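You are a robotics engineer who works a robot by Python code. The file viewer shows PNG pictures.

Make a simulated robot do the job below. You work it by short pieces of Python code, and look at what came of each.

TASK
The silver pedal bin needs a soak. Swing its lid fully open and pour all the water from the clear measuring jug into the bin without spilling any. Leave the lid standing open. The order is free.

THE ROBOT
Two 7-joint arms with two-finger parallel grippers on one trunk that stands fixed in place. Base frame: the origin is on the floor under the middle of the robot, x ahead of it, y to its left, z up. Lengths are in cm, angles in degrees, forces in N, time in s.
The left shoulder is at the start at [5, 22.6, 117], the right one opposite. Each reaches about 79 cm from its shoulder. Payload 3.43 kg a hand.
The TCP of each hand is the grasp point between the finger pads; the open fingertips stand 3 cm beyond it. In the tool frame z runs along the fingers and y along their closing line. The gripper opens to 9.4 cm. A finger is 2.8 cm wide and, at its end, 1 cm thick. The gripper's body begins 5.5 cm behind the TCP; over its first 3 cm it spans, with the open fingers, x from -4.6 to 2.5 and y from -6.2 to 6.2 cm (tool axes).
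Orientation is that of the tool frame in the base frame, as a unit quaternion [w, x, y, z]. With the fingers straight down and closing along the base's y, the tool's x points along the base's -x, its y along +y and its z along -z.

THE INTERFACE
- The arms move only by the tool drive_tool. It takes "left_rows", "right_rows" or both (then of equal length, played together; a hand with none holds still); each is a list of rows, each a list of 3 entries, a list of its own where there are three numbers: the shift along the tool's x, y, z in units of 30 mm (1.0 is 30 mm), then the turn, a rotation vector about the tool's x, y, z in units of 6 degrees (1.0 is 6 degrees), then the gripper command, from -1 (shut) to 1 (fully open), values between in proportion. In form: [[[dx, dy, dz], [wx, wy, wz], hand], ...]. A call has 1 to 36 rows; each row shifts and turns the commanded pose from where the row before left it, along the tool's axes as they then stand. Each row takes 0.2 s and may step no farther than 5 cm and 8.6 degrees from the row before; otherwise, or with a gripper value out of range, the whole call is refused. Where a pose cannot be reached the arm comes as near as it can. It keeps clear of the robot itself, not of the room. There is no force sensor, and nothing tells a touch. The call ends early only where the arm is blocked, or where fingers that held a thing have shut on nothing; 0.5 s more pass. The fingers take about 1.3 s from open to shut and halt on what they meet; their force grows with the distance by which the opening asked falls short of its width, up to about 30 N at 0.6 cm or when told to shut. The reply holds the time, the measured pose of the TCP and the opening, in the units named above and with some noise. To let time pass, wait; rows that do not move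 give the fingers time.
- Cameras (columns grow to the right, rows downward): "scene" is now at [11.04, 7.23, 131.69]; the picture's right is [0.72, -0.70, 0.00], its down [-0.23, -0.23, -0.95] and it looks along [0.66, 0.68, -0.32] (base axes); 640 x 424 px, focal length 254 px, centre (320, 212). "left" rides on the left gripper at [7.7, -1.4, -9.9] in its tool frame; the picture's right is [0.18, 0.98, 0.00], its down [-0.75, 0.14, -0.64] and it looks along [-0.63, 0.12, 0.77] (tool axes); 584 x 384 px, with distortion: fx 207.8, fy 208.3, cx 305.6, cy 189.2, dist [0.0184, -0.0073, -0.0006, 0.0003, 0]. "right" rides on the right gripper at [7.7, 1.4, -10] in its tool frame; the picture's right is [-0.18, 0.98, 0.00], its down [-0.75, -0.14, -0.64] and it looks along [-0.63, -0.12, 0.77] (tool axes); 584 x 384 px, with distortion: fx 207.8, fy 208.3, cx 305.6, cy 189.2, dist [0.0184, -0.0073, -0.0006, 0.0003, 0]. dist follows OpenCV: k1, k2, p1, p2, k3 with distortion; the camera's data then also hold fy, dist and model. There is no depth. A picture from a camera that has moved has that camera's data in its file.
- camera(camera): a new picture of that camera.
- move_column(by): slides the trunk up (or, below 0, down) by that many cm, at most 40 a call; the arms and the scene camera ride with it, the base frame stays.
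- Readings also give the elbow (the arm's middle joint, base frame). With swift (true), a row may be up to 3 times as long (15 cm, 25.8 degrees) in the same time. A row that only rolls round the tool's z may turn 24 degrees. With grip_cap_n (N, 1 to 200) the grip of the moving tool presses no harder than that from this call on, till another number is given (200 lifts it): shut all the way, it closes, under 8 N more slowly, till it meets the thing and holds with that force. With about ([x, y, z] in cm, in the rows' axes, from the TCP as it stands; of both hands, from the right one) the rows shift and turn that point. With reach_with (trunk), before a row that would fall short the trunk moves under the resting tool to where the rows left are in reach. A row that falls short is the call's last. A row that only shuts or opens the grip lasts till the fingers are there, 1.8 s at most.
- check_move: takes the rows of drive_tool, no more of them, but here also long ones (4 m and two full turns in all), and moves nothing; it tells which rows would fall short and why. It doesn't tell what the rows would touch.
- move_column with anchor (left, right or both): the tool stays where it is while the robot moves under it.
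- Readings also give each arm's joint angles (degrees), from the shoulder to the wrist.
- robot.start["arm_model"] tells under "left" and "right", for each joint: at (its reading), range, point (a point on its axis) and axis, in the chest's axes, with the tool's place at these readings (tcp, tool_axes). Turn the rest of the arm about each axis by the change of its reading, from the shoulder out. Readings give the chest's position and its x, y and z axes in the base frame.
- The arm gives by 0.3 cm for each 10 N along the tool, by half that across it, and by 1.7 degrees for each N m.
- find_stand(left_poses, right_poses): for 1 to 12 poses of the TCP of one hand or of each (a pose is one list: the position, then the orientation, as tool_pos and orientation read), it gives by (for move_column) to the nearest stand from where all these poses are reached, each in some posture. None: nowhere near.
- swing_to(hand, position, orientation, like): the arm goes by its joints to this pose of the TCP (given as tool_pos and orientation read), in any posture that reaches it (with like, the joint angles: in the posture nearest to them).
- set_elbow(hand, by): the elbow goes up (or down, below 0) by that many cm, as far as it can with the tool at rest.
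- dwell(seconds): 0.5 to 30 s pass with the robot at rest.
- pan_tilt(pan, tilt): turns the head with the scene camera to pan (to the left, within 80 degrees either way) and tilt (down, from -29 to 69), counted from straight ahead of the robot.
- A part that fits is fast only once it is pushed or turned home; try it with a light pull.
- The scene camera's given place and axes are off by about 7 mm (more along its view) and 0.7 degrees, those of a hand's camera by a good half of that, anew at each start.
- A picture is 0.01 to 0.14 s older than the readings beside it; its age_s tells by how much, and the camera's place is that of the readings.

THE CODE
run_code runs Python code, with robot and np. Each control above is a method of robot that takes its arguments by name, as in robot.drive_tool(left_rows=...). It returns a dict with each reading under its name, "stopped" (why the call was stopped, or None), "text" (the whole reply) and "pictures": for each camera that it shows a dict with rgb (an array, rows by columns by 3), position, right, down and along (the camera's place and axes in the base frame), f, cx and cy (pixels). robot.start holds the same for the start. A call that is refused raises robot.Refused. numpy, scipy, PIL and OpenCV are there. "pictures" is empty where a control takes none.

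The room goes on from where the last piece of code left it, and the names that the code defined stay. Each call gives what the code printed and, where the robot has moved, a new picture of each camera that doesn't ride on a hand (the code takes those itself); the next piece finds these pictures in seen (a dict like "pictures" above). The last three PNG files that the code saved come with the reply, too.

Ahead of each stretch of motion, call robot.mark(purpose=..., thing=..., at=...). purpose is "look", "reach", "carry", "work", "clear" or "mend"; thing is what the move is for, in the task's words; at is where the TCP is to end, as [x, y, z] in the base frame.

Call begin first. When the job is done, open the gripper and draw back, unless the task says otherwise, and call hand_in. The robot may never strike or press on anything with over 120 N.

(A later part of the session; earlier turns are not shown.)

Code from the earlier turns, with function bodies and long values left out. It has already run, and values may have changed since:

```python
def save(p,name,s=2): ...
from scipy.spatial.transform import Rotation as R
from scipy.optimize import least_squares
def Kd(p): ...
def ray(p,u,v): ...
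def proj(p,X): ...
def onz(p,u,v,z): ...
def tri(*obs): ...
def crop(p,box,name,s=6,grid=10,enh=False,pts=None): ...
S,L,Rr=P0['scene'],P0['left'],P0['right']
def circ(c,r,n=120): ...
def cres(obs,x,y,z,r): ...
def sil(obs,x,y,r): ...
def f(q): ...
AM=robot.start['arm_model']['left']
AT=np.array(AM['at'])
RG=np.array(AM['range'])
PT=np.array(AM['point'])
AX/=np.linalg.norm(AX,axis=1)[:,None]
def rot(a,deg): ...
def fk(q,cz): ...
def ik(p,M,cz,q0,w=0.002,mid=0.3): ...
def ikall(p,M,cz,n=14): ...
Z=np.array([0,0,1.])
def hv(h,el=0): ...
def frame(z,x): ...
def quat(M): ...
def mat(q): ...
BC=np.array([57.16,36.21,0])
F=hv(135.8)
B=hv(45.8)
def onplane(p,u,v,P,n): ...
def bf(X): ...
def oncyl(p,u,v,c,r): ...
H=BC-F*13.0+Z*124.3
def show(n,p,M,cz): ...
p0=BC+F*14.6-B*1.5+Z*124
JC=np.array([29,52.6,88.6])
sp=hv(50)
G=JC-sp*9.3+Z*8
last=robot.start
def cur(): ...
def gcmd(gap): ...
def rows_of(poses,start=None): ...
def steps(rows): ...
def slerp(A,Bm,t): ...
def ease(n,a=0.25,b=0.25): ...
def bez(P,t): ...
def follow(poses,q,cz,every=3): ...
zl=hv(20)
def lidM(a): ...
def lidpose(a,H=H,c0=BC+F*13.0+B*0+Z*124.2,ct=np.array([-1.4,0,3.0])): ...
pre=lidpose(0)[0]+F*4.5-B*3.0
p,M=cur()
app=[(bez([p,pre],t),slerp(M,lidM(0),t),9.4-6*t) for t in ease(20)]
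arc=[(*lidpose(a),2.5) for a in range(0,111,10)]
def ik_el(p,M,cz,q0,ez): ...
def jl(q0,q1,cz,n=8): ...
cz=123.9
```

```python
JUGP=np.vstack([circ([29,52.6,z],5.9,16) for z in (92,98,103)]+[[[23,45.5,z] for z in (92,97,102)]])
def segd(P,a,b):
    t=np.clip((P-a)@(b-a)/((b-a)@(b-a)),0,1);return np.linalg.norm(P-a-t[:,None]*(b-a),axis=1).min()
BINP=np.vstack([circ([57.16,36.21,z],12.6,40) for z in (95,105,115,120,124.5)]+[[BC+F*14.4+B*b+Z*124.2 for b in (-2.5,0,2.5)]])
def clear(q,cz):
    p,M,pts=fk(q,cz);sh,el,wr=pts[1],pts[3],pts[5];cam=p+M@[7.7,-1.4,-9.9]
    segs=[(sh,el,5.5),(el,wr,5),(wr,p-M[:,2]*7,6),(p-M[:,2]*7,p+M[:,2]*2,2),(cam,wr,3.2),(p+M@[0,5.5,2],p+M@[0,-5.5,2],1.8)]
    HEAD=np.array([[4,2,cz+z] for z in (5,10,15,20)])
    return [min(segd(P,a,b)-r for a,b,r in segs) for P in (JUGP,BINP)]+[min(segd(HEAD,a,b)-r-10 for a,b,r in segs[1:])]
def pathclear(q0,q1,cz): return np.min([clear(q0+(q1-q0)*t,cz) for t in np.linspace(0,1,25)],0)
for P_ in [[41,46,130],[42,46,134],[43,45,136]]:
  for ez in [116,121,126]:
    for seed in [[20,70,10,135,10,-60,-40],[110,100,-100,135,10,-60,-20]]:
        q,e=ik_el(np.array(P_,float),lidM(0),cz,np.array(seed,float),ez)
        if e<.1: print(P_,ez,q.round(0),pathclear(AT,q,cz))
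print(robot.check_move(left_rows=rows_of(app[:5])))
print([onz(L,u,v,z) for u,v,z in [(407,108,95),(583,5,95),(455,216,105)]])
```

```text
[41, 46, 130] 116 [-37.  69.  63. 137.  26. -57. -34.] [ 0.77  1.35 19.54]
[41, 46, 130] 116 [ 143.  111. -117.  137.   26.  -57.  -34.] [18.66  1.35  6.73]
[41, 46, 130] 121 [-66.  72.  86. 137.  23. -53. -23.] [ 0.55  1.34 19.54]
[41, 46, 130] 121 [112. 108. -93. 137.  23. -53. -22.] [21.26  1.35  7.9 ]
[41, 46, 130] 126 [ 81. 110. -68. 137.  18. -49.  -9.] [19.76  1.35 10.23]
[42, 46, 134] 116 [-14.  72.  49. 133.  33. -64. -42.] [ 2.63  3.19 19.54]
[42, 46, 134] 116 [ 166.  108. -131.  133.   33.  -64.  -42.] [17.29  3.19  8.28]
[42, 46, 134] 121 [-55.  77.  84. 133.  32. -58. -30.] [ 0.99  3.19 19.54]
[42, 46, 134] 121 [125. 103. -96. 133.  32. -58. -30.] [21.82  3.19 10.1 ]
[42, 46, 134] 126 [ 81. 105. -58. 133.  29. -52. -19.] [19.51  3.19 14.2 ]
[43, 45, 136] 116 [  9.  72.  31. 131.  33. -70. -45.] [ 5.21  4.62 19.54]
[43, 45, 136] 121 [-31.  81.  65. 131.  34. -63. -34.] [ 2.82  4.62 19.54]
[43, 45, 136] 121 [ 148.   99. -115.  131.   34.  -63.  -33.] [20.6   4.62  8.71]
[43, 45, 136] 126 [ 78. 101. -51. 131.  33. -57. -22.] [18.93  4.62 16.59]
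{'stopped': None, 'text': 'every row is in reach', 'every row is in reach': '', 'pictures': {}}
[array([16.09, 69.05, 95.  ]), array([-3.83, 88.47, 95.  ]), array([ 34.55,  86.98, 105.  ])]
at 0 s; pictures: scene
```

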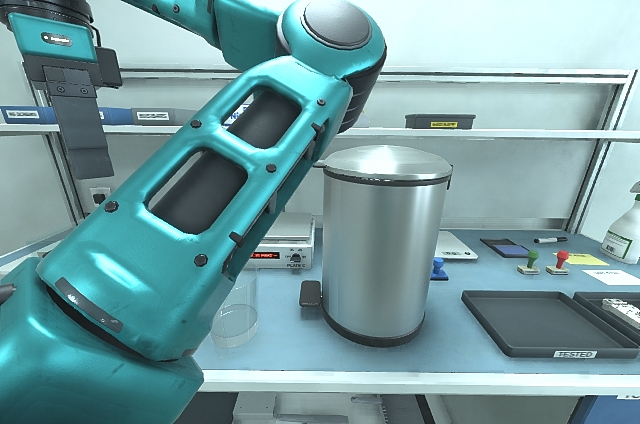

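```python
for cz in [117.05]:
    pre=np.array([40.5,47,131.]);M0=lidM(0)
    q,e=ik_el(pre,M0,cz,np.array([81,105,-58,133,29,-52,-19.]),cz+1.5);print(q.round(0),e,pathclear(AT,q,cz));jl(AT,q,cz);qpre=q
    path=[(bez([pre,[40,47,124],[41,47,124],lidpose(0)[0]],t),M0,3) for t in ease(6)]+[(*lidpose(a),2.5) for a in range(0,106,5)]
    q=follow(path,q,cz,3)
    pe,Me=lidpose(105);MG=frame(hv(-40,-30),Z);G=JC-sp*9.3+Z*8
    path=[(bez([pe,pe-zl*18,[35,45,145],G-MG[:,2]*9+Z*22,G-MG[:,2]*9],t),slerp(Me,MG,np.clip((t-.15)/.85,0,1)),3) for t in ease(24)]
    print('to jug');q=follow(path+[(G,MG,3)],q,cz,3)
    LIP=JC+sp*6.8+Z*14.4;lt=MG.T@(LIP-G)
    def jugpose(lip,h,th):
        N=rot(hv(h+90),th)@rot(Z,h-50)@MG;return np.array(lip)-N@lt,N
    h=55;Lp=BC-hv(h)*6+F*2+Z*130
    path=[(*jugpose(bez([LIP,LIP+Z*20,Lp-hv(h)*12+F*10+Z*3,Lp],t),50+(h-50)*t,55*max(0,(t-.5)*2)),0) for t in ease(16)]+[(*jugpose(Lp-Z*(a-55)/18,h,a),0) for a in range(60,116,5)]
    print('pour');q=follow(path,q,cz,3)
```

```text
[ 87. 105. -55. 130.  41. -54. -30.] 0.00014780057383700646 [13.96  2.61 16.6 ]
    [ 13.  47. 129.] z [-0.  0. -1.] dev 0 el [ 29.  26. 135.] wr [ 13.  47. 148.] binr 45
    [  1.  50. 131.] z [-0.4  0.2 -0.9] dev 13 el [ 29.  32. 133.] wr [  8.  46. 148.] binr 58
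    [-10.  47. 137.] z [-0.8  0.2 -0.6] dev 24 el [ 28.  38. 130.] wr [  6.  44. 148.] binr 68
    [-13.  38. 147.] z [-1.  -0.1 -0.1] dev 33 el [ 25.  43. 127.] wr [  6.  40. 149.] binr 70
    [ -6.  29. 157.] z [-0.8 -0.4  0.4] dev 38 el [ 22.  47. 124.] wr [  9.  37. 148.] binr 64
    [  8.  24. 161.] z [-0.3 -0.6  0.8] dev 40 el [ 17.  50. 121.] wr [ 13.  35. 147.] binr 50
    [ 26.  26. 158.] z [ 0.4 -0.5  0.8] dev 35 el [ 11.  52. 119.] wr [ 18.  36. 143.] binr 33
    [ 38.  35. 146.] z [ 0.9 -0.1  0.5] dev 20 el [  5.  53. 119.] wr [ 22.  38. 137.] binr 19
    [ 41.  47. 131.] z [0.9 0.3 0. ] dev 0 el [ -1.  52. 119.] wr [ 23.  41. 131.] binr 20
0 [ 40.4  47.  129.6] [ 87. 107. -57. 132.  38. -52. -27.] 0.01 [ -2.  52. 119.]
3 [ 42.1  46.5 124.2] [ 85. 107. -69. 134.  22. -50. -14.] 0.0 [ -2.  52. 118.]
6 [ 44.5  45.6 124.2] [ 83. 101. -67. 132.  20. -53. -14.] 0.0 [  1.  53. 118.]
9 [ 45.2  44.9 131.3] [ 87.  93. -55. 126.  35. -61. -43.] 0.0 [  5.  53. 118.]
12 [ 47.1  43.  137.9] [ 96.  78. -52. 117.  39. -72. -68.] 0.0 [ 13.  52. 119.]
15 [ 50.1  40.  143.6] [107.  64. -56. 105.  38. -79. -87.] 0.0 [ 19.  49. 123.]
18 [ 54.   36.  147.9] [ 116.   51.  -64.   92.   35.  -79. -103.] 0.0 [ 23.  45. 127.]
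21 [ 58.6  31.3 150.7] [ 122.   39.  -71.   77.   34.  -76. -117.] 0.0 [ 26.  40. 131.]
24 [ 63.6  26.2 151.7] [ 124.   26.  -78.   61.   34.  -70. -131.] 0.0 [ 28.  34. 133.]
27 [ 68.6  21.1 150.8] [ 125.   12.  -85.   41.   36.  -61. -145.] 0.01 [ 30.  27. 134.]
to jug
0 [ 68.2  21.  150.8] [ 125.   13.  -86.   43.   37.  -62. -144.] 0.0 [ 30.  27. 134.]
3 [ 63.5  20.4 150.6] [ 128.   21.  -87.   61.   37.  -72. -139.] 0.0 [ 28.  31. 135.]
6 [ 53.6  23.9 148.7] [ 133.   40.  -84.   91.   46.  -82. -137.] 0.0 [ 23.  40. 134.]
9 [ 42.6  31.9 143.7] [ 134.   67.  -73.  113.   67.  -83. -148.] 0.0 [ 14.  50. 127.]
12 [ 32.4  40.4 135.5] [ 126.   99.  -61.  122.   96.  -78. -171.] 0.01 [  2.  53. 116.]
13 [ 29.3  42.8 132.1] [ 170.  105.  -95.  125.   97.  -92. -172.] 1.71 [  4.  52. 111.]
14 [ 26.4  45.  128.3] [ 170.  112.  -91.  126.  101.  -99. -172.] 3.74 [  3.  52. 108.]
15 [ 23.8  46.8 124.3] [ 170.  118.  -87.  127.  106. -106. -172.] 5.74 [  3.  50. 105.]
16 [ 21.6  48.2 120. ] [ 170.  123.  -84.  127.  111. -113. -172.] 7.71 [  2.  49. 102.]
17 [ 19.7  49.3 115.5] [ 170.  130.  -84.  128.  113. -115. -172.] 9.89 [ 2. 47. 99.]
18 [ 18.4  49.9 111.2] [ 168.  135.  -85.  129.  114. -115. -172.] 12.3 [ 1. 45. 97.]
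19 [ 17.6  50.3 107.6] [ 165.  139.  -86.  130.  114. -115. -172.] 14.35 [-1. 44. 96.]
20 [ 17.2  50.4 104.8] [ 163.  141.  -88.  130.  113. -115. -172.] 15.94 [-2. 43. 96.]
21 [ 17.1  50.5 102.7] [ 162.  143.  -90.  131.  112. -115. -172.] 17.05 [-2. 43. 95.]
22 [ 17.1  50.5 101.5] [ 161.  143.  -91.  131.  111. -115. -172.] 17.71 [-3. 42. 95.]
23 [ 17.1  50.5 101.1] [ 161.  143.  -92.  131.  110. -115. -172.] 17.92 [-3. 42. 95.]
24 [23.  45.5 96.6] [ 166.  145. -111.  138.   95. -115. -172.] 17.2 [ 0. 41. 94.]
pour
0 [23.  45.5 97.2] [ 167.  145. -111.  138.   96. -115. -172.] 16.87 [ 0. 42. 94.]
1 [23.1 45.3 99. ] [ 168.  144. -109.  138.   99. -115. -172.] 15.86 [ 1. 42. 94.]
2 [ 23.3  44.7 102. ] [ 170.  142. -106.  138.  103. -115. -172.] 14.09 [ 2. 43. 94.]
3 [ 23.6  43.3 105.8] [ 170.  139. -103.  138.  108. -115. -172.] 11.55 [ 2. 44. 96.]
4 [ 24.3  40.9 109.7] [ 170.  135. -101.  139.  111. -112. -172.] 8.8 [ 2. 45. 97.]
5 [ 25.2  38.  113.2] [ 170.  131. -103.  140.  112. -105. -172.] 6.17 [ 2. 47. 99.]
6 [ 26.3  34.8 116.2] [ 170.  126. -105.  142.  113.  -98. -172.] 3.7 [  3.  48. 101.]
7 [ 27.8  31.4 118.7] [ 170.  120. -109.  142.  112.  -90. -172.] 1.47 [  3.  50. 103.]
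9 [ 30.8  24.1 127.8] [ 143.   93.  -89.  132.  124.  -68. -154.] 0.0 [  5.  53. 117.]
12 [ 39.3  19.7 137.3] [ 121.   70.  -71.  107.  128.  -62. -136.] 0.0 [ 15.  50. 124.]
15 [ 44.   20.8 139.5] [ 108.   62.  -56.   95.  125.  -66. -133.] 0.0 [ 20.  49. 123.]
18 [ 45.7  23.3 142.1] [  99.   57.  -42.   86.  125.  -70. -126.] 0.0 [ 22.  47. 121.]
21 [ 47.8  26.3 143.8] [  92.   52.  -30.   78.  123.  -73. -118.] 0.0 [ 25.  46. 120.]
24 [ 50.3  29.8 144.5] [  88.   47.  -20.   70.  120.  -75. -110.] 0.0 [ 26.  44. 118.]
27 [ 52.9  33.5 144. ] [  84.   43.  -11.   63.  117.  -76. -104.] 0.0 [ 28.  43. 117.]
at 0 s; pictures: none, as the robot has not moved
```

```python
def dev(q0,q1,cz):
    a=fk(q0,cz)[0];b=fk(q1,cz)[0];P=np.array([fk(q0+(q1-q0)*t,cz)[0] for t in np.linspace(0,1,25)])
    return round(max(segd(x[None],a,b) for x in P),1),round(P[:,2].min()-min(a[2],b[2]),1)
cz=123.9
for P_,hd,el in [([41,48,130],5,0),([41,48,132],5,-15),([42,48,134],0,-25),([41,49,132],-15,-15)]:
  print(P_,hd,el)
  for ez in [108,112,116,120]:
    q,e=ik_el(np.array(P_,float),frame(hv(hd,el),hv(hd+90)),cz,np.array([30,60,20,130,-140,70,110.]),ez)
    if e<.1: print('  ',ez,q.round(0),fk(q,cz)[2][3].round(0),pathclear(AT,q,cz),dev(AT,q,cz))
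```

```text
[41, 48, 130] 5 0
   108 [ -13.   55.   55.  128. -122.   51.  104.] [  3.  48. 108.] [ 0.62  2.04 19.54] (np.float64(15.8), np.float64(0.0))
   112 [ -30.   61.   64.  128. -123.   42.  112.] [ -1.  50. 112.] [ 0.65  2.48 19.54] (np.float64(13.5), np.float64(0.0))
   116 [ -49.   64.   76.  128. -126.   34.  121.] [ -3.  51. 116.] [ 0.65  2.48 19.54] (np.float64(11.0), np.float64(0.0))
   120 [ -66.   65.   87.  128. -130.   28.  130.] [ -5.  51. 119.] [ 0.96  2.47 19.54] (np.float64(8.8), np.float64(0.0))
[41, 48, 132] 5 -15
   108 [  33.   47.   38.  122. -127.   96.   92.] [ 17.  46. 108.] [ 1.94  3.21 17.33] (np.float64(19.6), np.float64(0.0))
   112 [   6.   64.   47.  122. -116.   76.  105.] [  8.  50. 112.] [ 2.93  3.58 19.17] (np.float64(16.4), np.float64(0.0))
   116 [ -22.   71.   66.  122. -111.   64.  110.] [  3.  52. 116.] [ 1.82  3.64 19.54] (np.float64(12.7), np.float64(0.0))
   120 [ -55.   73.   91.  122. -107.   54.  114.] [ -1.  52. 120.] [ 0.85  3.64 19.54] (np.float64(8.8), np.float64(-0.6))
[42, 48, 134] 0 -25
   112 [  52.   46.   29.  112. -129.  112.   87.] [ 22.  45. 113.] [ 5.11  4.58 17.11] (np.float64(20.6), np.float64(0.0))
   116 [  29.   69.   30.  111. -109.   89.  100.] [ 11.  51. 116.] [ 6.99  4.63 18.94] (np.float64(18.4), np.float64(0.0))
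   120 [  -6.   80.   54.  111. -100.   75.  104.] [  6.  53. 120.] [ 4.97  4.63 19.54] (np.float64(13.6), np.float64(-0.6))
[41, 49, 132] -15 -15
   112 [  8.  64.  50. 108. -91.  76.  79.] [  8.  50. 112.] [ 3.14  4.23 19.54] (np.float64(13.9), np.float64(0.0))
   116 [-22.  71.  67. 108. -81.  62.  78.] [  3.  52. 116.] [ 1.79  4.23 19.54] (np.float64(10.4), np.float64(0.0))
   120 [-56.  73.  91. 108. -72.  52.  75.] [ -1.  52. 120.] [ 0.86  4.23 19.54] (np.float64(8.2), np.float64(-1.1))
at 0 s; pictures: none, as the robot has not moved
```

```python
for P_,hd,el in [([41,49,134],-5,-22),([42,49,135],-8,-25),([42,50,134],-15,-25)]:
  print(P_,hd,el)
  for ez in [116,118,120,122]:
    q,e=ik_el(np.array(P_,float),frame(hv(hd,el),hv(hd+90)),cz,np.array([30,60,20,130,-140,70,110.]),ez)
    if e<.1: print('  ',ez,q.round(0),fk(q,cz)[2][3].round(0),pathclear(AT,q,cz),dev(AT,q,cz))
def avgpic(c,n=6):
    ps=[robot.camera(camera=c)['pictures'][c] for _ in range(n)];p=dict(ps[-1]);p['rgb']=np.mean([x['rgb'] for x in ps],0).round().astype(np.uint8)
    for k in ['position','right','down','along']: p[k]=np.mean([x[k] for x in ps],0)
    return p
S=avgpic('scene',4);L=avgpic('left',4)
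```

```text
[41, 49, 134] -5 -22
   116 [ 12.  71.  45. 110. -99.  81.  94.] [  8.  52. 116.] [ 5.31  5.61 19.54] (np.float64(15.2), np.float64(0.0))
   118 [ -8.  76.  58. 110. -95.  74.  95.] [  5.  52. 118.] [ 3.99  5.61 19.54] (np.float64(12.5), np.float64(-0.8))
   120 [-32.  78.  78. 110. -91.  68.  95.] [  3.  53. 120.] [ 2.23  5.61 19.54] (np.float64(9.1), np.float64(-1.9))
   122 [-59.  78. 100. 110. -87.  62.  95.] [  1.  53. 122.] [ 0.77  5.61 19.54] (np.float64(8.6), np.float64(-3.5))
[42, 49, 135] -8 -25
   116 [  37.   66.   28.  104. -103.   93.   89.] [ 13.  51. 116.] [ 7.72  5.88 19.54] (np.float64(18.3), np.float64(-0.1))
   118 [ 24.  74.  33. 104. -96.  84.  91.] [  9.  52. 118.] [ 7.33  5.88 19.54] (np.float64(16.8), np.float64(-0.5))
   120 [  4.  80.  47. 104. -91.  77.  91.] [  7.  53. 120.] [ 5.91  5.88 19.54] (np.float64(14.1), np.float64(-1.1))
   122 [-31.  83.  76. 104. -86.  70.  91.] [  4.  53. 122.] [ 3.    5.88 19.54] (np.float64(9.1), np.float64(-2.9))
[42, 50, 134] -15 -25
   116 [ 32.  68.  31.  99. -95.  90.  81.] [ 12.  51. 116.] [ 7.3   5.9  19.54] (np.float64(17.0), np.float64(0.0))
   118 [ 17.  75.  38.  99. -88.  82.  81.] [  8.  52. 118.] [ 6.64  5.9  19.54] (np.float64(15.3), np.float64(0.0))
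   120 [ -5.  80.  53.  99. -82.  75.  80.] [  6.  53. 120.] [ 5.06  5.9  19.54] (np.float64(12.3), np.float64(-0.4))
   122 [-39.  82.  82.  99. -77.  69.  79.] [  4.  53. 122.] [ 2.21  5.9  19.54] (np.float64(8.1), np.float64(-2.2))
at 0 s; pictures: none, as the robot has not moved
```

```python
def rep(r):
    global last;last=r;print(r['text'])
pre=np.array([41.5,49,135.]);Mpre=frame(hv(-8,-25),hv(82))
robot.mark(purpose='reach',thing='lid of the silver pedal bin',at=pre.tolist())
rep(robot.move_column(by=6.8))
S1=avgpic('scene',2);L1=avgpic('left',2)
cz=last['chest position'][2];q0=np.array(last['left_joint angles'])
q,e=ik_el(pre,Mpre,cz,np.array([30,70,30,104,-99,88,90.]),cz-6.7);c=pathclear(q0,q,cz);print(q,e,c,dev(q0,q,cz))
if c.min()>5:
    rep(robot.swing_to(hand='left',position=pre.tolist(),orientation=quat(Mpre),like=q.tolist()))
    S2=avgpic('scene',2);L2=avgpic('left',2);save(L2,'left.png')
```

```text
time_s: 1.4
left_tool_pos: [13.28, 47.2, 135.45]
left_orientation: [0.0, 0.0, 1.0, 0.0]
left_finger_gap: 9.4
left_joint angles: [124.8, 3.1, 48.7, 103.3, 43.3, 112.0, 50.7]
left_elbow: [28.73, 25.84, 142.25]
right_tool_pos: [48.36, -22.54, 120.09]
right_orientation: [0.0, 0.0, 1.0, 0.0]
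right_finger_gap: 9.4
right_joint angles: [101.6, 42.4, -78.5, 87.6, -81.7, 109.6, -132.5]
right_elbow: [28.05, -42.03, 129.01]
trunk travel left (down, up): [-26.6, 0.1]
chest position: [0.04, 0.12, 123.84]
chest axes: [[1.0, 0.0, -0.0002], [0.0, 1.0, 0.0], [0.0002, 0.0, 1.0]]
head pan, tilt: [45.7, 18.9]
[ 27.42  71.88  32.51 104.61 -98.2   87.16  90.76] 8.520308539713121e-05 [ 7.38  6.13 19.56] (np.float64(17.0), np.float64(-0.5))
Traceback (most recent call last):
  File "code12", line 11, in <module>
    rep(robot.swing_to(hand='left',position=pre.tolist(),orientation=quat(Mpre),like=q.tolist()))
        ~~~~~~~~~~~~~~^^^^^^^^^^^^^^^^^^^^^^^^^^^^^^^^^^^^^^^^^^^^^^^^^^^^^^^^^^^^^^^^^^^^^^^^^^
Refused: it found no way there; nothing moved
at 1 s; pictures: scene
```

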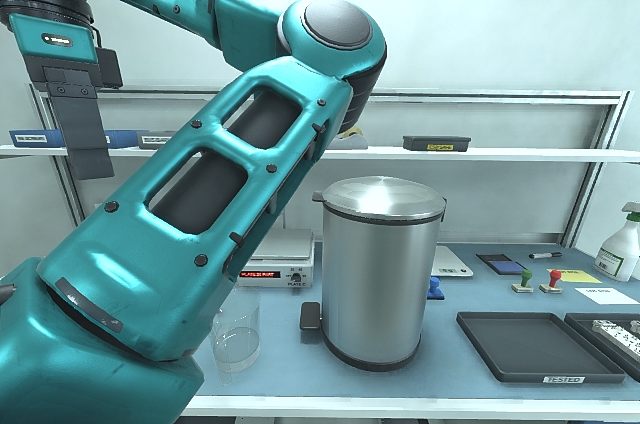

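```python
jl(q0,q,cz)
def selfd(q,cz):
    p,M,pts=fk(q,cz);P=np.array([p+M@v for v in ([0,5.5,3],[0,-5.5,3],[9.5,-1.4,-9],[-4.6,6,-6],[-4.6,-6,-6],[2.5,6,-6],[2.5,-6,-6])]);return segd(P,pts[1],pts[3])-5.5
print([round(selfd(q0+(q-q0)*t,cz),1) for t in np.linspace(0,1,9)])
p,M=cur()
def lidM(a,hd=None):
    z=hv(5+15*min(1,a/90) if hd is None else hd);n=rot(B,a)@Z; return frame(z,np.cross(n,z))
arc=[(*lidpose(a),2.5) for a in range(0,106,15)]
app=[(bez([p,pre],t),slerp(M,Mpre,t),9.4) for t in np.linspace(.25,1,4)]
print(robot.check_move(left_rows=rows_of(app+arc))['text'])
```

```text
[ 13.  47. 136.] z [-0. -0. -1.] dev 0 el [ 29.  26. 142.] wr [ 13.  47. 155.] binr 45
    [  8.  45. 135.] z [-0.4 -0.2 -0.9] dev 6 el [ 32.  30. 136.] wr [ 16.  50. 151.] binr 50
    [  5.  42. 138.] z [-0.6 -0.5 -0.6] dev 10 el [ 32.  34. 130.] wr [ 17.  52. 149.] binr 52
    [  7.  38. 143.] z [-0.6 -0.8 -0.2] dev 13 el [ 31.  38. 125.] wr [ 18.  53. 146.] binr 50
    [ 13.  36. 146.] z [-0.3 -1.   0.1] dev 16 el [ 28.  42. 120.] wr [ 18.  54. 145.] binr 44
    [ 22.  36. 147.] z [ 0.2 -1.   0.2] dev 17 el [ 24.  45. 116.] wr [ 19.  54. 144.] binr 35
    [ 31.  38. 145.] z [ 0.6 -0.8  0.1] dev 14 el [ 19.  48. 115.] wr [ 20.  54. 144.] binr 26
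    [ 38.  43. 140.] z [ 0.8 -0.5 -0.2] dev 8 el [ 14.  50. 115.] wr [ 22.  53. 144.] binr 21
    [ 42.  49. 135.] z [ 0.9 -0.1 -0.4] dev 0 el [ 10.  52. 117.] wr [ 24.  51. 143.] binr 20
[np.float64(12.1), np.float64(10.4), np.float64(9.9), np.float64(11.8), np.float64(13.0), np.float64(14.7), np.float64(17.0), np.float64(19.5), np.float64(21.8)]
left hand would fall short: row 9, 10, 11, 12 (row 9: the arm would meet the robot's body; short by 7.1 cm and 16.0 degrees; another posture of the arm reaches the last pose; with reach_with the robot looks for a place from which the rows are in reach)
at 1 s; pictures: scene
```

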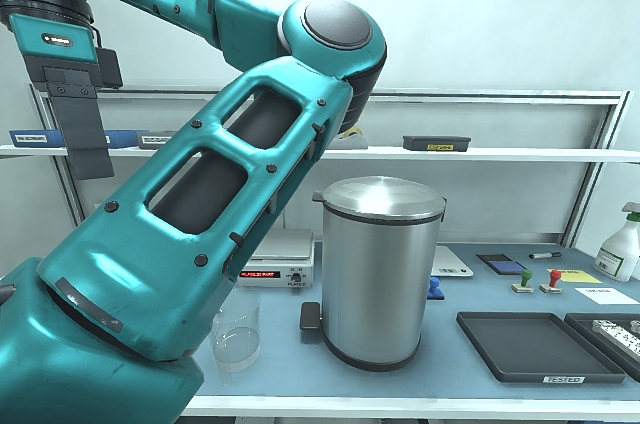

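```python
done=False
for P_,hd,el,ez in [([42,50,135],-15,-27,119),([42,50,135],-25,-30,119),([42,50,135],-15,-27,120.5),([43,51,134],-35,-30,119),([43,51,134],-35,-35,121)]:
    pre=np.array(P_,float);Mpre=frame(hv(hd,el),hv(hd+90))
    q,e=ik_el(pre,Mpre,cz,np.array([20,70,30,104,-99,88,90.]),ez);c=pathclear(q0,q,cz);print(q,e,c,dev(q0,q,cz))
    if c.min()<5.5 or e>.1: continue
    robot.mark(purpose='reach',thing='lid of the silver pedal bin',at=pre.tolist())
    try:
        rep(robot.swing_to(hand='left',position=pre.tolist(),orientation=quat(Mpre),like=q.tolist()));done=True;break
    except robot.Refused as ex: print(ex)
if done: S2=avgpic('scene',2);L2=avgpic('left',2);save(L2,'left.png')
```

```text
[ 28.32  75.94  28.73  96.53 -88.9   85.73  81.72] 0.00013968024023910147 [ 8.26  6.62 19.56] (np.float64(16.9), np.float64(-0.3))
it found no way there; nothing moved
[ 48.58  70.76  15.93  87.95 -87.81  97.7   72.21] 0.0005221004825187518 [10.55  6.92 19.56] (np.float64(18.6), np.float64(0.0))
it found no way there; nothing moved
[ 14.02  80.43  37.83  96.54 -84.13  80.26  81.38] 0.00041943338903588 [ 7.22  6.62 19.56] (np.float64(15.0), np.float64(-0.8))
it found no way there; nothing moved
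[ 58.66  64.89  12.15  77.19 -88.74 106.13  60.35] 0.0006716975448238706 [11.23  6.36 19.56] (np.float64(19.3), np.float64(0.0))
it found no way there; nothing moved
[ 64.3   69.31   0.86  75.31 -85.68 105.51  60.23] 0.0005195935124825543 [13.21  6.8  19.56] (np.float64(20.9), np.float64(0.0))
it found no way there; nothing moved
at 1 s; pictures: scene
```

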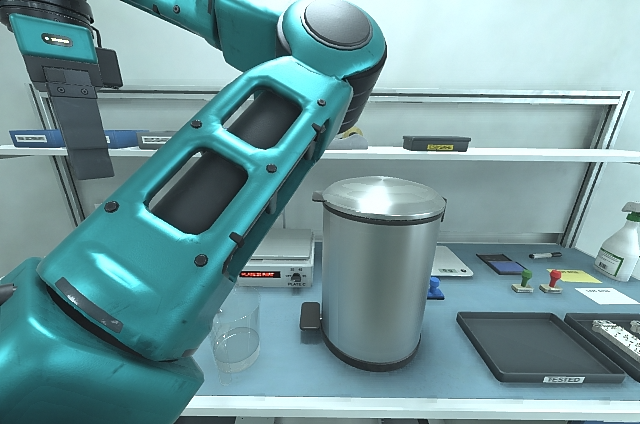

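```python
from scipy.spatial.transform import RotationSpline
from scipy.interpolate import CubicSpline
def spline(keys,n,ts=None,a=.25,b=.25):
    ts=np.linspace(0,1,len(keys)) if ts is None else ts
    cs=CubicSpline(ts,[k[0] for k in keys],bc_type='natural');rs=RotationSpline(ts,R.from_matrix([k[1] for k in keys]))
    return [(cs(t),rs(min(t,1)).as_matrix(),float(np.interp(t,ts,[k[2] for k in keys]))) for t in ease(n,a,b)]
def minnorm(poses,q,cz,mid=0.0):
    out=[]
    for p,M,g in poses:
        q,e=ik(p,M,cz,np.array(q,float),w=0.01,mid=mid);out.append(q)
    return np.array(out)
p,M=cur()
pre=np.array([41.5,49,135.]);Mpre=frame(hv(-8,-25),hv(82))
for via,hd,el in [([27,45,141],-80,-15),([27,45,143],-80,5),([28,47,140],-60,-15),([24,42,142],-100,-10),([30,50,140],-90,-20)]:
    Mv=frame(hv(hd,el),hv(hd+90)-Z*1.0)
    app=spline([(p,M,9.4),(np.array(via,float),Mv,6),(pre,Mpre,4)],27,ts=[0,.58,1],a=.1,b=.1)
    Q=minnorm(app,q0,cz)
    print(via,hd,el,steps(rows_of(app)),Q[15].round(0),Q[-1].round(0),fk(Q[-1],cz)[2][3].round(0))
    print('   ',robot.check_move(left_rows=rows_of(app+arc))['text'])
```

```text
[27, 45, 141] -80 -15 (np.float64(1.75), np.float64(12.39), 27) [170.  22. 123.  83.  52. 115.   6.] [166.   3. 117. 105.  84.  68. -16.] [ 13.  26. 153.]
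    left hand would fall short: row 7, 8, 9, 10, 11, 12, 13, 14, 15, 16, 17, 18, 19 (row 7: joint 1, 6 at its end (1 is at the shoulder); short by 0.6 cm and 6.0 degrees; another posture of the arm reaches the last pose; with reach_with the robot looks for a place from which the rows are in reach)
[27, 45, 143] -80 5 (np.float64(1.88), np.float64(13.09), 27) [170.  43. 147.  68.  59. 115.  31.] [163.   2. 115. 105.  86.  71. -17.] [ 15.  25. 153.]
    left hand would fall short: row 6, 7, 8, 9, 10, 11, 12, 13, 14, 15, 16, 17, 18, 19, 20 (row 6: joint 1, 6 at its end (1 is at the shoulder); short by 0.4 cm and 3.0 degrees; another posture of the arm reaches the last pose; with reach_with the robot looks for a place from which the rows are in reach)
[28, 47, 140] -60 -15 (np.float64(1.53), np.float64(10.81), 27) [170.  19. 111.  86.  62. 115.  10.] [162.   1. 114. 105.  87.  72. -17.] [ 15.  25. 152.]
    left hand would fall short: row 9, 10, 11, 12, 13, 14, 15, 16, 17, 18 (row 9: joint 1, 6 at its end (1 is at the shoulder); short by 0.7 cm and 7.0 degrees; another posture of the arm reaches the last pose; with reach_with the robot looks for a place from which the rows are in reach)
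[24, 42, 142] -100 -10 (np.float64(2.26), np.float64(14.13), 27) [170.  25. 136.  86.  41. 115.   1.] [165.   3. 117. 105.  84.  68. -16.] [ 14.  26. 153.]
    left hand would fall short: row 6, 7, 8, 9, 10, 11, 12, 13, 14, 15, 16, 17, 18, 19, 20, 21 (row 6: joint 1, 6 at its end (1 is at the shoulder); short by 0.9 cm and 11.0 degrees; another posture of the arm reaches the last pose; with reach_with the robot looks for a place from which the rows are in reach)
[30, 50, 140] -90 -20 (np.float64(1.35), np.float64(13.14), 27) [170.  42. 147.  59.  33. 115.  19.] [170.   5. 121. 105.  80.  63. -16.] [ 11.  27. 153.]
    left hand would fall short: row 7, 8, 9, 10, 11, 12, 13, 14, 15, 16, 17, 18, 19 (row 7: joint 1, 6 at its end (1 is at the shoulder); short by 0.7 cm and 7.0 degrees; another posture of the arm reaches the last pose; with reach_with the robot looks for a place from which the rows are in reach)
at 1 s; pictures: scene
```

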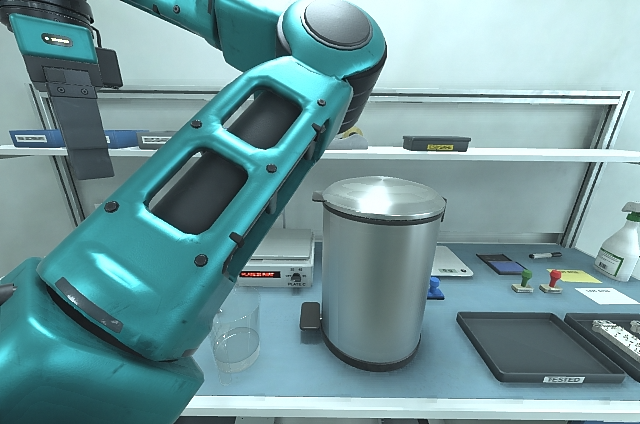

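```python
def swiv(q,cz):
    pts=fk(q,cz)[2];a=pts[5]-pts[1];a/=np.linalg.norm(a);l=np.cross(Z,a);l/=np.linalg.norm(l);d=np.cross(l,a);e=pts[3]-pts[1];return np.degrees(np.arctan2(e@l,e@d))
def ik_sw(p,M,cz,q0,sw):
    def f(q):
        a,Bm,pts=fk(q,cz);return np.r_[a-p,20*R.from_matrix(Bm@M.T).as_rotvec(),0.1*(swiv(q,cz)-sw)]
    s=least_squares(f,np.clip(q0,RG[:,0]+.1,RG[:,1]-.1),bounds=(RG[:,0],RG[:,1]),max_nfev=40);return s.x,np.linalg.norm(s.fun)
print(swiv(q0,cz))
res=[]
for P_ in [[38,51,135],[42,49,136]]:
 for hd in [-15,5,25]:
  for el in [-25,-10]:
   for sw in [20,40,60]:
    for seed in [[20,60,35,110,-110,80,90],[20,60,35,110,60,-80,-90]]:
     Mx=frame(hv(hd,el),hv(hd+90));q,e=ik_sw(np.array(P_,float),Mx,cz,np.array(seed,float),sw)
     if e<.1: res.append((dev(q0,q,cz),P_,hd,el,sw,q,pathclear(q0,q,cz)))
res.sort(key=lambda r:r[0][0])
for r in res[:28]: print(float(r[0][0]),float(r[0][1]),*r[1:5],r[5].round(0),r[6].round(1))
```

```text
-99.829323288165
8.5 -2.8 [38, 51, 135] -15 -10 40 [-22.  69.  74. 106. -77.  65.  75.] [ 1.4  6.1 19.6]
8.5 -4.5 [38, 51, 135] 5 -10 60 [-65.  68. 104. 119. -98.  49. 106.] [ 0.7  5.8 19.6]
8.7 -2.5 [38, 51, 135] -15 -25 40 [-15.  77.  70. 100. -80.  81.  80.] [ 3.6  6.5 19.6]
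8.7 -4.2 [42, 49, 136] 5 -10 60 [ -54.   77.   94.  117. -107.   52.  113.] [ 0.9  5.9 19.6]
8.8 -5.1 [42, 49, 136] -15 -10 60 [-60.  77.  97. 105. -70.  49.  76.] [ 0.6  5.8 19.6]
9.0 -5.4 [38, 51, 135] -15 -10 60 [-66.  69. 103. 106. -62.  50.  69.] [ 0.6  5.7 19.6]
9.1 -5.0 [38, 51, 135] 25 -25 60 [ -66.   82.  111.  120. -115.   82.  129.] [ 0.9  5.9 19.6]
9.2 -3.7 [38, 51, 135] 25 -10 60 [ -54.   74.   95.  128. -129.   68.  134.] [ 0.8  5.9 19.6]
11.0 -2.5 [38, 51, 135] 5 -10 40 [ -19.   67.   72.  119. -106.   66.  102.] [ 1.3  6.  19.6]
11.3 -2.3 [38, 51, 135] 5 -25 40 [  -9.   76.   65.  112. -101.   84.  102.] [ 3.8  6.5 19.6]
12.5 -1.4 [38, 51, 135] -15 -10 20 [ 12.  62.  55. 106. -90.  81.  77.] [ 3.2  6.4 19.6]
13.1 -2.0 [42, 49, 136] -15 -10 40 [ -2.  72.  53. 105. -84.  64.  80.] [ 3.8  5.8 19.6]
14.4 -0.7 [38, 51, 135] -15 -25 20 [ 28.  68.  41. 100. -93.  97.  81.] [ 6.7  7.3 19.6]
14.4 -2.4 [42, 49, 136] 25 -10 60 [ -17.   82.   58.  125. -135.   74.  136.] [ 4.1  6.1 19.6]
15.6 -1.3 [38, 51, 135] 5 -10 20 [  15.   59.   52.  119. -114.   83.   95.] [ 2.9  6.3 19.6]
16.0 -1.8 [42, 49, 136] 5 -10 40 [   4.   70.   48.  117. -114.   69.  106.] [ 4.2  5.9 19.6]
16.2 -1.1 [42, 49, 136] -15 -25 40 [ 22.  79.  33.  98. -86.  81.  84.] [ 7.9  6.6 19.6]
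16.3 -1.5 [38, 51, 135] 25 -10 40 [   1.   68.   52.  128. -134.   82.  121.] [ 3.4  6.5 18.8]
16.3 -1.1 [42, 49, 136] -15 -10 20 [ 27.  61.  40. 105. -96.  80.  80.] [ 5.   5.8 19.6]
16.8 -0.7 [38, 51, 135] 5 -25 20 [  31.   66.   39.  112. -112.  100.   98.] [ 6.5  7.2 19.6]
17.5 -1.0 [38, 51, 135] 25 -25 40 [  20.   76.   36.  120. -124.   97.  121.] [ 7.1  7.4 18.5]
18.4 -0.5 [42, 49, 136] -15 -25 20 [ 45.  65.  24.  98. -99.  96.  83.] [ 8.7  6.6 19.6]
18.8 -1.0 [42, 49, 136] 5 -25 40 [  29.   77.   27.  110. -108.   85.  106.] [ 8.5  6.5 19. ]
19.2 -1.1 [42, 49, 136] 5 -10 20 [  30.   58.   36.  117. -122.   84.   98.] [ 4.6  5.9 17.9]
20.1 -0.7 [38, 51, 135] 25 -10 20 [  27.   56.   38.  128. -142.   94.  108.] [ 3.6  6.5 16.7]
20.6 -0.2 [38, 51, 135] 25 -25 20 [  44.   61.   25.  120. -136.  110.  109.] [ 7.3  7.5 15.8]
20.6 -0.5 [42, 49, 136] 5 -25 20 [  47.   62.   21.  110. -120.  101.   99.] [ 8.3  6.5 17.3]
21.2 -1.0 [42, 49, 136] 25 -10 40 [  27.   68.   25.  125. -141.   86.  123.] [ 6.4  5.6 16. ]
at 1 s; pictures: none, as the robot has not moved
```

```python
p,M=cur()
for P1,hd,el,roll in [([28,50,142],10,-25,.6),([32,52,146],15,-10,1),([36,54,146],20,-10,1),([38,52,142],10,-20,1),([34,55,150],25,0,1),([41.5,49,135],-8,-25,1)]:
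    M1=frame(hv(hd,el),hv(hd+90)*roll-Z*(1-roll))
    app=[(bez([p,P1],t),slerp(M,M1,t),9.4) for t in ease(12)]
    q1=minnorm(app,q0,cz)[-1];print(P1,hd,el,q1.round(0),round(swiv(q1,cz)))
    for P2,h2,e2 in [([41.5,49,135],-8,-25),([41,49,135],5,-15)]:
      for sw in [25,40,55]:
        q,e=ik_sw(np.array(P2,float),frame(hv(h2,e2),hv(h2+90)),cz,np.array([20,70,35,110,-110,80,90.]),sw)
        print('     ',h2,sw,q.round(0),[float(x) for x in dev(q1,q,cz)],pathclear(q1,q,cz).round(1))
```

```text
[28, 50, 142] 10 -25 [140.  -7.  66. 113.  98. 107.  25.] -128
      -8 25 [  35.   67.   29.  105. -102.   93.   90.] [28.1, -8.2] [ 7.6  6.1 12.5]
      -8 40 [ 14.  77.  41. 105. -93.  81.  91.] [29.6, -10.4] [ 6.5  6.1 12.5]
      -8 55 [-49.  82.  93. 105. -84.  69.  91.] [34.8, -18.0] [ 1.4  5.7 12.5]
      5 25 [  25.   62.   38.  117. -117.   86.  100.] [29.2, -9.7] [ 4.9  5.9 12.5]
      5 40 [   2.   71.   51.  117. -111.   74.  106.] [30.6, -11.8] [ 3.9  5.9 12.5]
      5 55 [ -41.   77.   85.  117. -105.   61.  110.] [33.5, -16.4] [ 0.9  5.9 12.5]
[32, 52, 146] 15 -10 [137.  -8.  69. 113. 117. 100.   1.] -124
      -8 25 [  35.   67.   29.  105. -102.   93.   90.] [33.9, -9.3] [ 7.5  6.1 12.9]
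      -8 40 [ 14.  77.  41. 105. -93.  81.  91.] [36.0, -11.8] [ 6.2  6.1 12.9]
      -8 55 [-49.  82.  93. 105. -84.  69.  91.] [43.0, -20.9] [ 1.   5.5 12.9]
      5 25 [  25.   62.   38.  117. -117.   86.  100.] [35.4, -11.3] [ 4.7  5.9 12.9]
      5 40 [   2.   71.   51.  117. -111.   74.  106.] [37.2, -13.7] [ 3.6  5.9 12.9]
      5 55 [ -41.   77.   85.  117. -105.   61.  110.] [41.4, -19.2] [ 0.7  5.6 12.9]
[36, 54, 146] 20 -10 [130.  -8.  69. 109. 124.  93.   7.] -113
      -8 25 [  35.   67.   29.  105. -102.   93.   90.] [37.1, -9.1] [ 7.2  6.1 15. ]
      -8 40 [ 14.  77.  41. 105. -93.  81.  91.] [39.0, -11.7] [ 5.7  6.1 15. ]
      -8 55 [-49.  82.  93. 105. -84.  69.  91.] [46.2, -21.6] [ 0.6  5.5 15. ]
      5 25 [  25.   62.   38.  117. -117.   86.  100.] [38.4, -11.1] [ 4.5  5.9 15. ]
      5 40 [   2.   71.   51.  117. -111.   74.  106.] [40.3, -13.7] [ 3.2  5.7 15. ]
      5 55 [ -41.   77.   85.  117. -105.   61.  110.] [44.3, -19.5] [ 0.7  5.6 15. ]
[38, 52, 142] 10 -20 [131.  -7.  74. 106. 115.  98.   3.] -115
      -8 25 [  35.   67.   29.  105. -102.   93.   90.] [37.3, -10.9] [ 7.2  6.1 15.1]
      -8 40 [ 14.  77.  41. 105. -93.  81.  91.] [39.4, -13.6] [ 5.9  6.1 15.1]
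      -8 55 [-49.  82.  93. 105. -84.  69.  91.] [46.4, -23.1] [ 0.7  5.6 15.1]
      5 25 [  25.   62.   38.  117. -117.   86.  100.] [38.3, -12.6] [ 4.6  5.9 15.1]
      5 40 [   2.   71.   51.  117. -111.   74.  106.] [40.3, -15.3] [ 3.3  5.8 15.1]
      5 55 [ -41.   77.   85.  117. -105.   61.  110.] [44.5, -21.0] [ 0.7  5.5 15.1]
[34, 55, 150] 25 0 [130.  -8.  66. 110. 132.  90.   9.] -113
      -8 25 [  35.   67.   29.  105. -102.   93.   90.] [37.0, -7.9] [ 7.2  6.1 14.9]
      -8 40 [ 14.  77.  41. 105. -93.  81.  91.] [38.9, -10.3] [ 5.8  6.1 14.9]
      -8 55 [-49.  82.  93. 105. -84.  69.  91.] [46.3, -20.3] [ 0.7  5.6 14.9]
      5 25 [  25.   62.   38.  117. -117.   86.  100.] [38.3, -9.9] [ 4.5  5.9 14.9]
      5 40 [   2.   71.   51.  117. -111.   74.  106.] [40.2, -12.3] [ 3.2  5.8 14.9]
      5 55 [ -41.   77.   85.  117. -105.   61.  110.] [44.2, -18.4] [ 0.7  5.6 14.9]
[41.5, 49, 135] -8 -25 [129.  -4.  85. 105. 114. 106. -11.] -118
      -8 25 [  35.   67.   29.  105. -102.   93.   90.] [39.6, -15.4] [ 7.3  6.1 16.8]
      -8 40 [ 14.  77.  41. 105. -93.  81.  91.] [42.3, -18.3] [ 6.   6.1 16.8]
      -8 55 [-49.  82.  93. 105. -84.  69.  91.] [49.2, -27.5] [ 0.9  5.4 16.8]
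      5 25 [  25.   62.   38.  117. -117.   86.  100.] [39.7, -17.1] [ 4.7  5.9 16.8]
      5 40 [   2.   71.   51.  117. -111.   74.  106.] [42.3, -19.9] [ 3.6  5.9 16.8]
      5 55 [ -41.   77.   85.  117. -105.   61.  110.] [46.7, -25.5] [ 0.9  5.6 16.8]
at 1 s; pictures: none, as the robot has not moved
```

```python
done=False
for P_,hd,el,sw in [([38,51,135],-15,-25,27),([37,52,137],-15,-28,33),([36,53,139],-15,-30,38)]:
    pre=np.array(P_,float);Mpre=frame(hv(hd,el),hv(hd+90))
    q,e=ik_sw(pre,Mpre,cz,np.array([20,70,30,104,-99,88,90.]),sw);c=pathclear(q0,q,cz);print(q,e,c,dev(q0,q,cz))
    if c.min()<5 or e>.1: continue
    robot.mark(purpose='reach',thing='lid of the silver pedal bin',at=pre.tolist())
    try:
        rep(robot.swing_to(hand='left',position=pre.tolist(),orientation=quat(Mpre),like=q.tolist()));done=True;break
    except robot.Refused as ex: print(ex)
if not done:
    pre=np.array([41.5,49,135.]);Mpre=frame(hv(-8,-25),hv(82))
    q,e=ik_sw(pre,Mpre,cz,np.array([30,70,30,104,-99,88,90.]),35);print(q,pathclear(q0,q,cz))
    qm=(q0+q)/2;pm,Mm,_=fk(qm,cz)
    robot.mark(purpose='reach',thing='lid of the silver pedal bin',at=pre.tolist())
    rep(robot.swing_to(hand='left',position=pm.tolist(),orientation=quat(Mm),like=qm.tolist()))
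    q1=np.array(last['left_joint angles']);print(qm,pathclear(q1,q,cz))
    if pathclear(q1,q,cz).min()>4.5: rep(robot.swing_to(hand='left',position=pre.tolist(),orientation=quat(Mpre),like=q.tolist()))
S2=avgpic('scene',2);L2=avgpic('left',2);save(L2,'left.png')
```

```text
[ 17.23  72.15  47.05 100.12 -88.57  91.51  80.74] 6.986117934221155e-11 [ 6.05  7.08 19.56] (np.float64(13.0), np.float64(-1.1))
it found no way there; nothing moved
[  7.84  79.9   53.61  95.01 -82.81  91.09  79.87] 8.084694276101502e-11 [ 6.32  7.24 19.56] (np.float64(11.0), np.float64(-2.0))
it found no way there; nothing moved
[-26.08  85.75  85.01  89.82 -77.44  90.78  78.02] 4.6150630390256095e-14 [ 3.87  6.55 19.56] (np.float64(7.4), np.float64(-4.0))
[ 23.    73.83  34.85 104.61 -96.43  84.76  91.06] [ 7.1   6.13 19.56]
Traceback (most recent call last):
  File "code18", line 16, in <module>
    rep(robot.swing_to(hand='left',position=pm.tolist(),orientation=quat(Mm),like=qm.tolist()))
        ~~~~~~~~~~~~~~^^^^^^^^^^^^^^^^^^^^^^^^^^^^^^^^^^^^^^^^^^^^^^^^^^^^^^^^^^^^^^^^^^^^^^^^
Refused: it found no way there; nothing moved
at 1 s; pictures: scene
```

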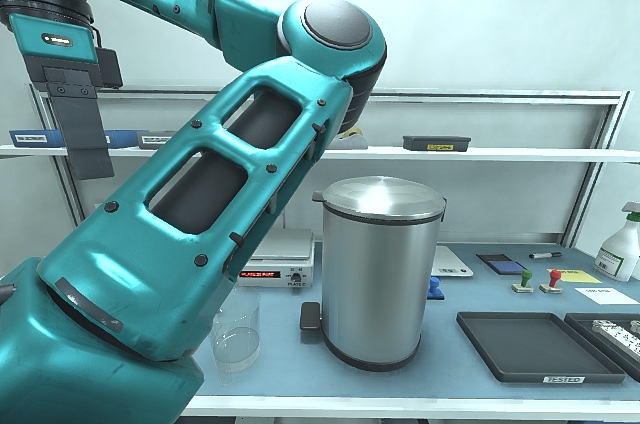

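```python
qT=q.copy()
tr=[(*fk(q0+(qT-q0)*t,cz)[:2],9.4) for t in np.linspace(0,1,25)[1:]]
print(steps(rows_of(tr)))
print(robot.check_move(left_rows=rows_of(tr+arc))['text'])
print(minnorm(tr,q0,cz)[::3].round(0))
for dip in [30,60,90]:
    ts=np.linspace(0,1,25)[1:]
    Qs=[q0+(qT-q0)*t-np.eye(7)[5]*dip*np.sin(np.pi*t)**.7 for t in ts[:-1]]+[qT]
    tr=[(*fk(x,cz)[:2],9.4) for x in Qs]
    print(dip,steps(rows_of(tr)),[x[0].round(0) for x in tr[3::5]])
    print(robot.check_move(left_rows=rows_of(tr+arc))['text'])
    print(minnorm(tr,q0,cz)[3::5].round(0))
```

```text
(np.float64(3.26), np.float64(11.99), 24)
every row is in reach
[[121.   6.  48. 103.  37. 111.  53.]
 [109.  14.  47. 104.  20. 107.  58.]
 [ 96.  23.  46. 104.   2. 104.  64.]
 [ 85.  31.  44. 104. -17. 101.  70.]
 [ 73.  38.  42. 104. -35. 100.  76.]
 [ 63.  46.  40. 104. -54.  99.  81.]
 [ 53.  53.  37. 104. -73.  98.  85.]
 [ 44.  59.  33. 104. -93.  98.  88.]]
30 (np.float64(4.27), np.float64(15.32), 24) [array([  2.,  48., 138.]), array([  2.,  43., 149.]), array([ 16.,  40., 156.]), array([ 33.,  42., 150.]), array([ 41.,  49., 135.])]
every row is in reach
[[105.  18.  44. 104.  23.  90.  54.]
 [ 81.  35.  41. 104.  -2.  73.  59.]
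 [ 57.  51.  40. 104. -27.  62.  65.]
 [ 31.  66.  42. 104. -58.  61.  78.]
 [ 12.  77.  42. 105. -93.  80.  91.]]
60 (np.float64(6.42), np.float64(20.71), 24) [array([ -1.,  52., 141.]), array([  2.,  50., 155.]), array([ 14.,  48., 161.]), array([ 31.,  45., 156.]), array([ 41.,  49., 135.])]
every row is in reach
[[102.  21.  42. 104.  29.  74.  49.]
 [ 77.  38.  39. 104.  12.  45.  49.]
 [ 50.  56.  40. 104.  -6.  32.  49.]
 [ 11.  73.  53. 104. -39.  32.  64.]
 [-12.  81.  61. 105. -89.  74.  92.]]
90 (np.float64(8.7), np.float64(26.97), 24) [array([ -2.,  56., 146.]), array([  5.,  58., 159.]), array([ 14.,  57., 162.]), array([ 28.,  49., 160.]), array([ 41.,  49., 135.])]
every row is in reach
[[100.  23.  40. 104.  36.  57.  45.]
 [ 80.  36.  40. 104.  27.  18.  36.]
 [ 60.  49.  40. 104.  15.   7.  26.]
 [  8.  74.  55. 104.  -4.  14.  33.]
 [-37.  82.  83. 105. -86.  70.  91.]]
at 1 s; pictures: scene
```

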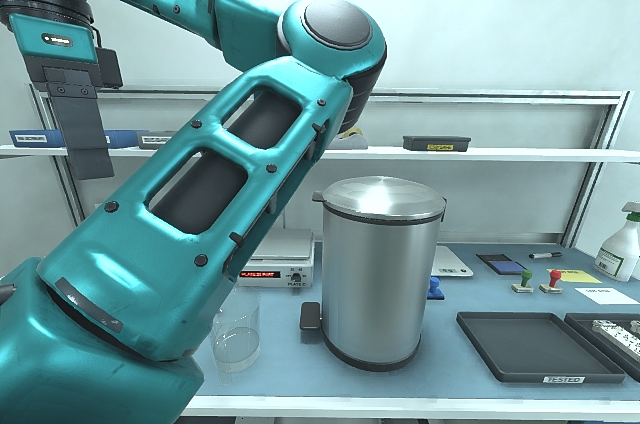

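```python
def resample(fn,n=None,dl=3.0,da=8.0,a=.12,b=.15,N=200):
    ts=np.linspace(0,1,N+1);P=[fn(t) for t in ts]
    d=[np.hypot(np.linalg.norm(y[0]-x[0])/dl,0)**4+(np.degrees(R.from_matrix(x[1].T@y[1]).magnitude())/da)**4+1e-20 for x,y in zip(P,P[1:])]
    s=np.r_[0,np.cumsum(np.array(d)**.25)]
    n=n or max(2,int(np.ceil(s[-1]/(1-a/2-b/2))))
    return [fn(float(np.interp(e*s[-1],s,ts))) for e in ease(n,a,b)]
def fn(t):
    p,M,_=fk(q0+(qT-q0)*t-np.eye(7)[5]*6*np.sin(np.pi*t),cz);return p,R.from_matrix(M).as_matrix(),9.4-5.4*t
path=resample(fn,36,dl=5,a=.08,b=.1);rows=rows_of(path);print(steps(rows))
t=robot.check_move(left_rows=rows)['text'];print(t)
if steps(rows)[1]<8.6 and 'every row' in t:
    robot.mark(purpose='reach',thing='lid of the silver pedal bin',at=pre.tolist())
    rep(robot.drive_tool(left_rows=rows))
    S2=avgpic('scene',2);L2=avgpic('left',2);save(L2,'left.png')
```

```text
(np.float64(2.67), np.float64(8.0), 36)
every row is in reach
time_s: 8.9
left_tool_pos: [41.49, 49.04, 134.97]
left_orientation: [0.404, 0.636, 0.554, 0.353]
left_finger_gap: 4.1
left_joint angles: [41.0, 63.5, 28.1, 104.4, -105.9, 97.3, 88.7]
left_elbow: [14.68, 49.79, 115.18]
right_tool_pos: [48.27, -22.58, 120.08]
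right_orientation: [0.0, 0.0, 1.0, 0.0]
right_finger_gap: 9.4
right_joint angles: [101.7, 42.3, -78.4, 87.4, -81.7, 109.7, -132.5]
right_elbow: [28.05, -42.03, 129.01]
left joints allow a turn about the tool's z of: [260.0, -90.0]
trunk travel left (down, up): [-26.6, 0.1]
chest position: [0.07, 0.01, 123.84]
chest axes: [[1.0, 0.0, 0.0], [0.0, 1.0, 0.0], [0.0, 0.0, 1.0]]
head pan, tilt: [45.7, 18.9]
at 9 s; pictures: scene, left.png
```

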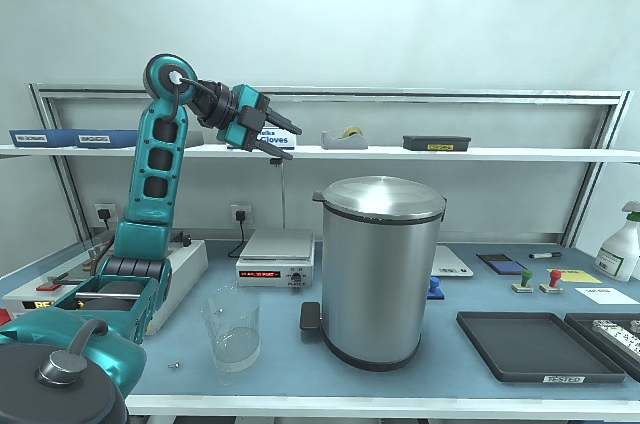

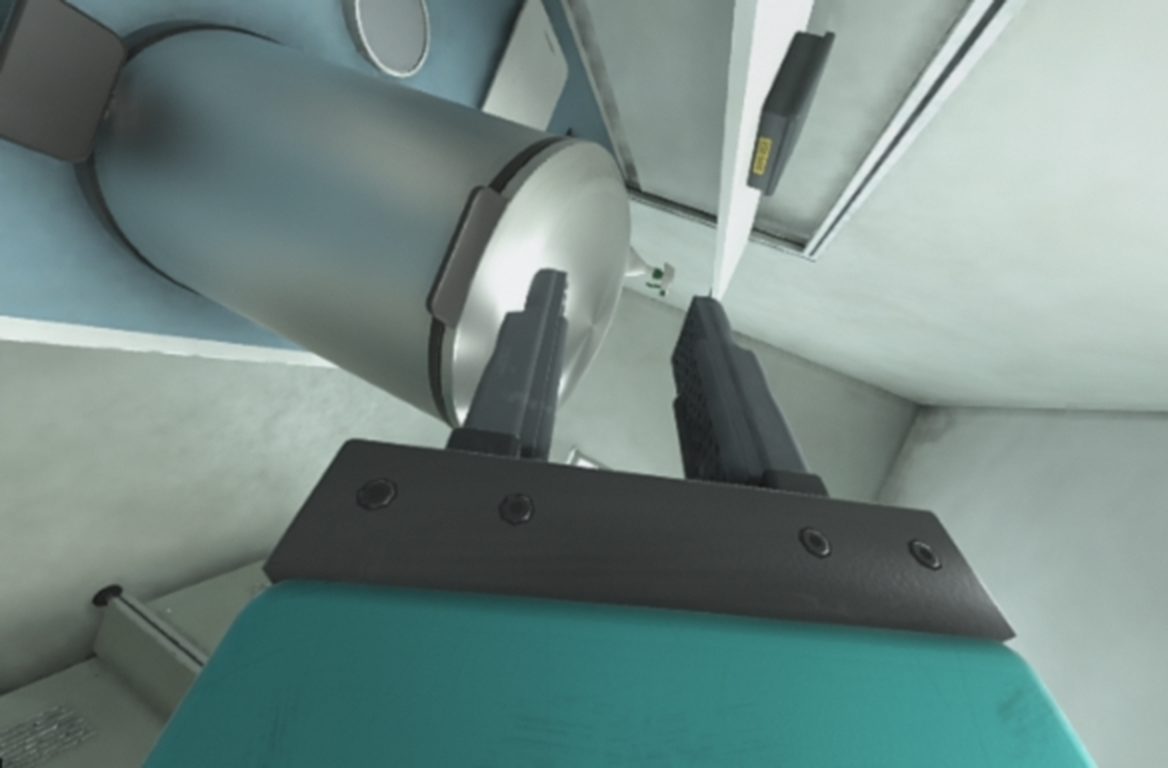

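```python
def fingerpts(p,M,gap):
    return np.array([p+M@[x,s*gap/2,z] for x in(-1.4,1.4) for s in(-1,1) for z in (3,2,1,0)])
p2,M2=cur();fp=fingerpts(p2,M2,last['left_finger_gap'])
model=np.vstack([circ([57.16,36.21,122.31],12.53,60),fp])
crop(S2,(240,100,360,220),'a.png',8,pts=model)
crop(L2,(190,55,380,225),'b.png',6,pts=model)
crop(S2,(190,275,280,395),'c.png',9)
```

```text
at 9 s; pictures: a.png, b.png, c.png
```

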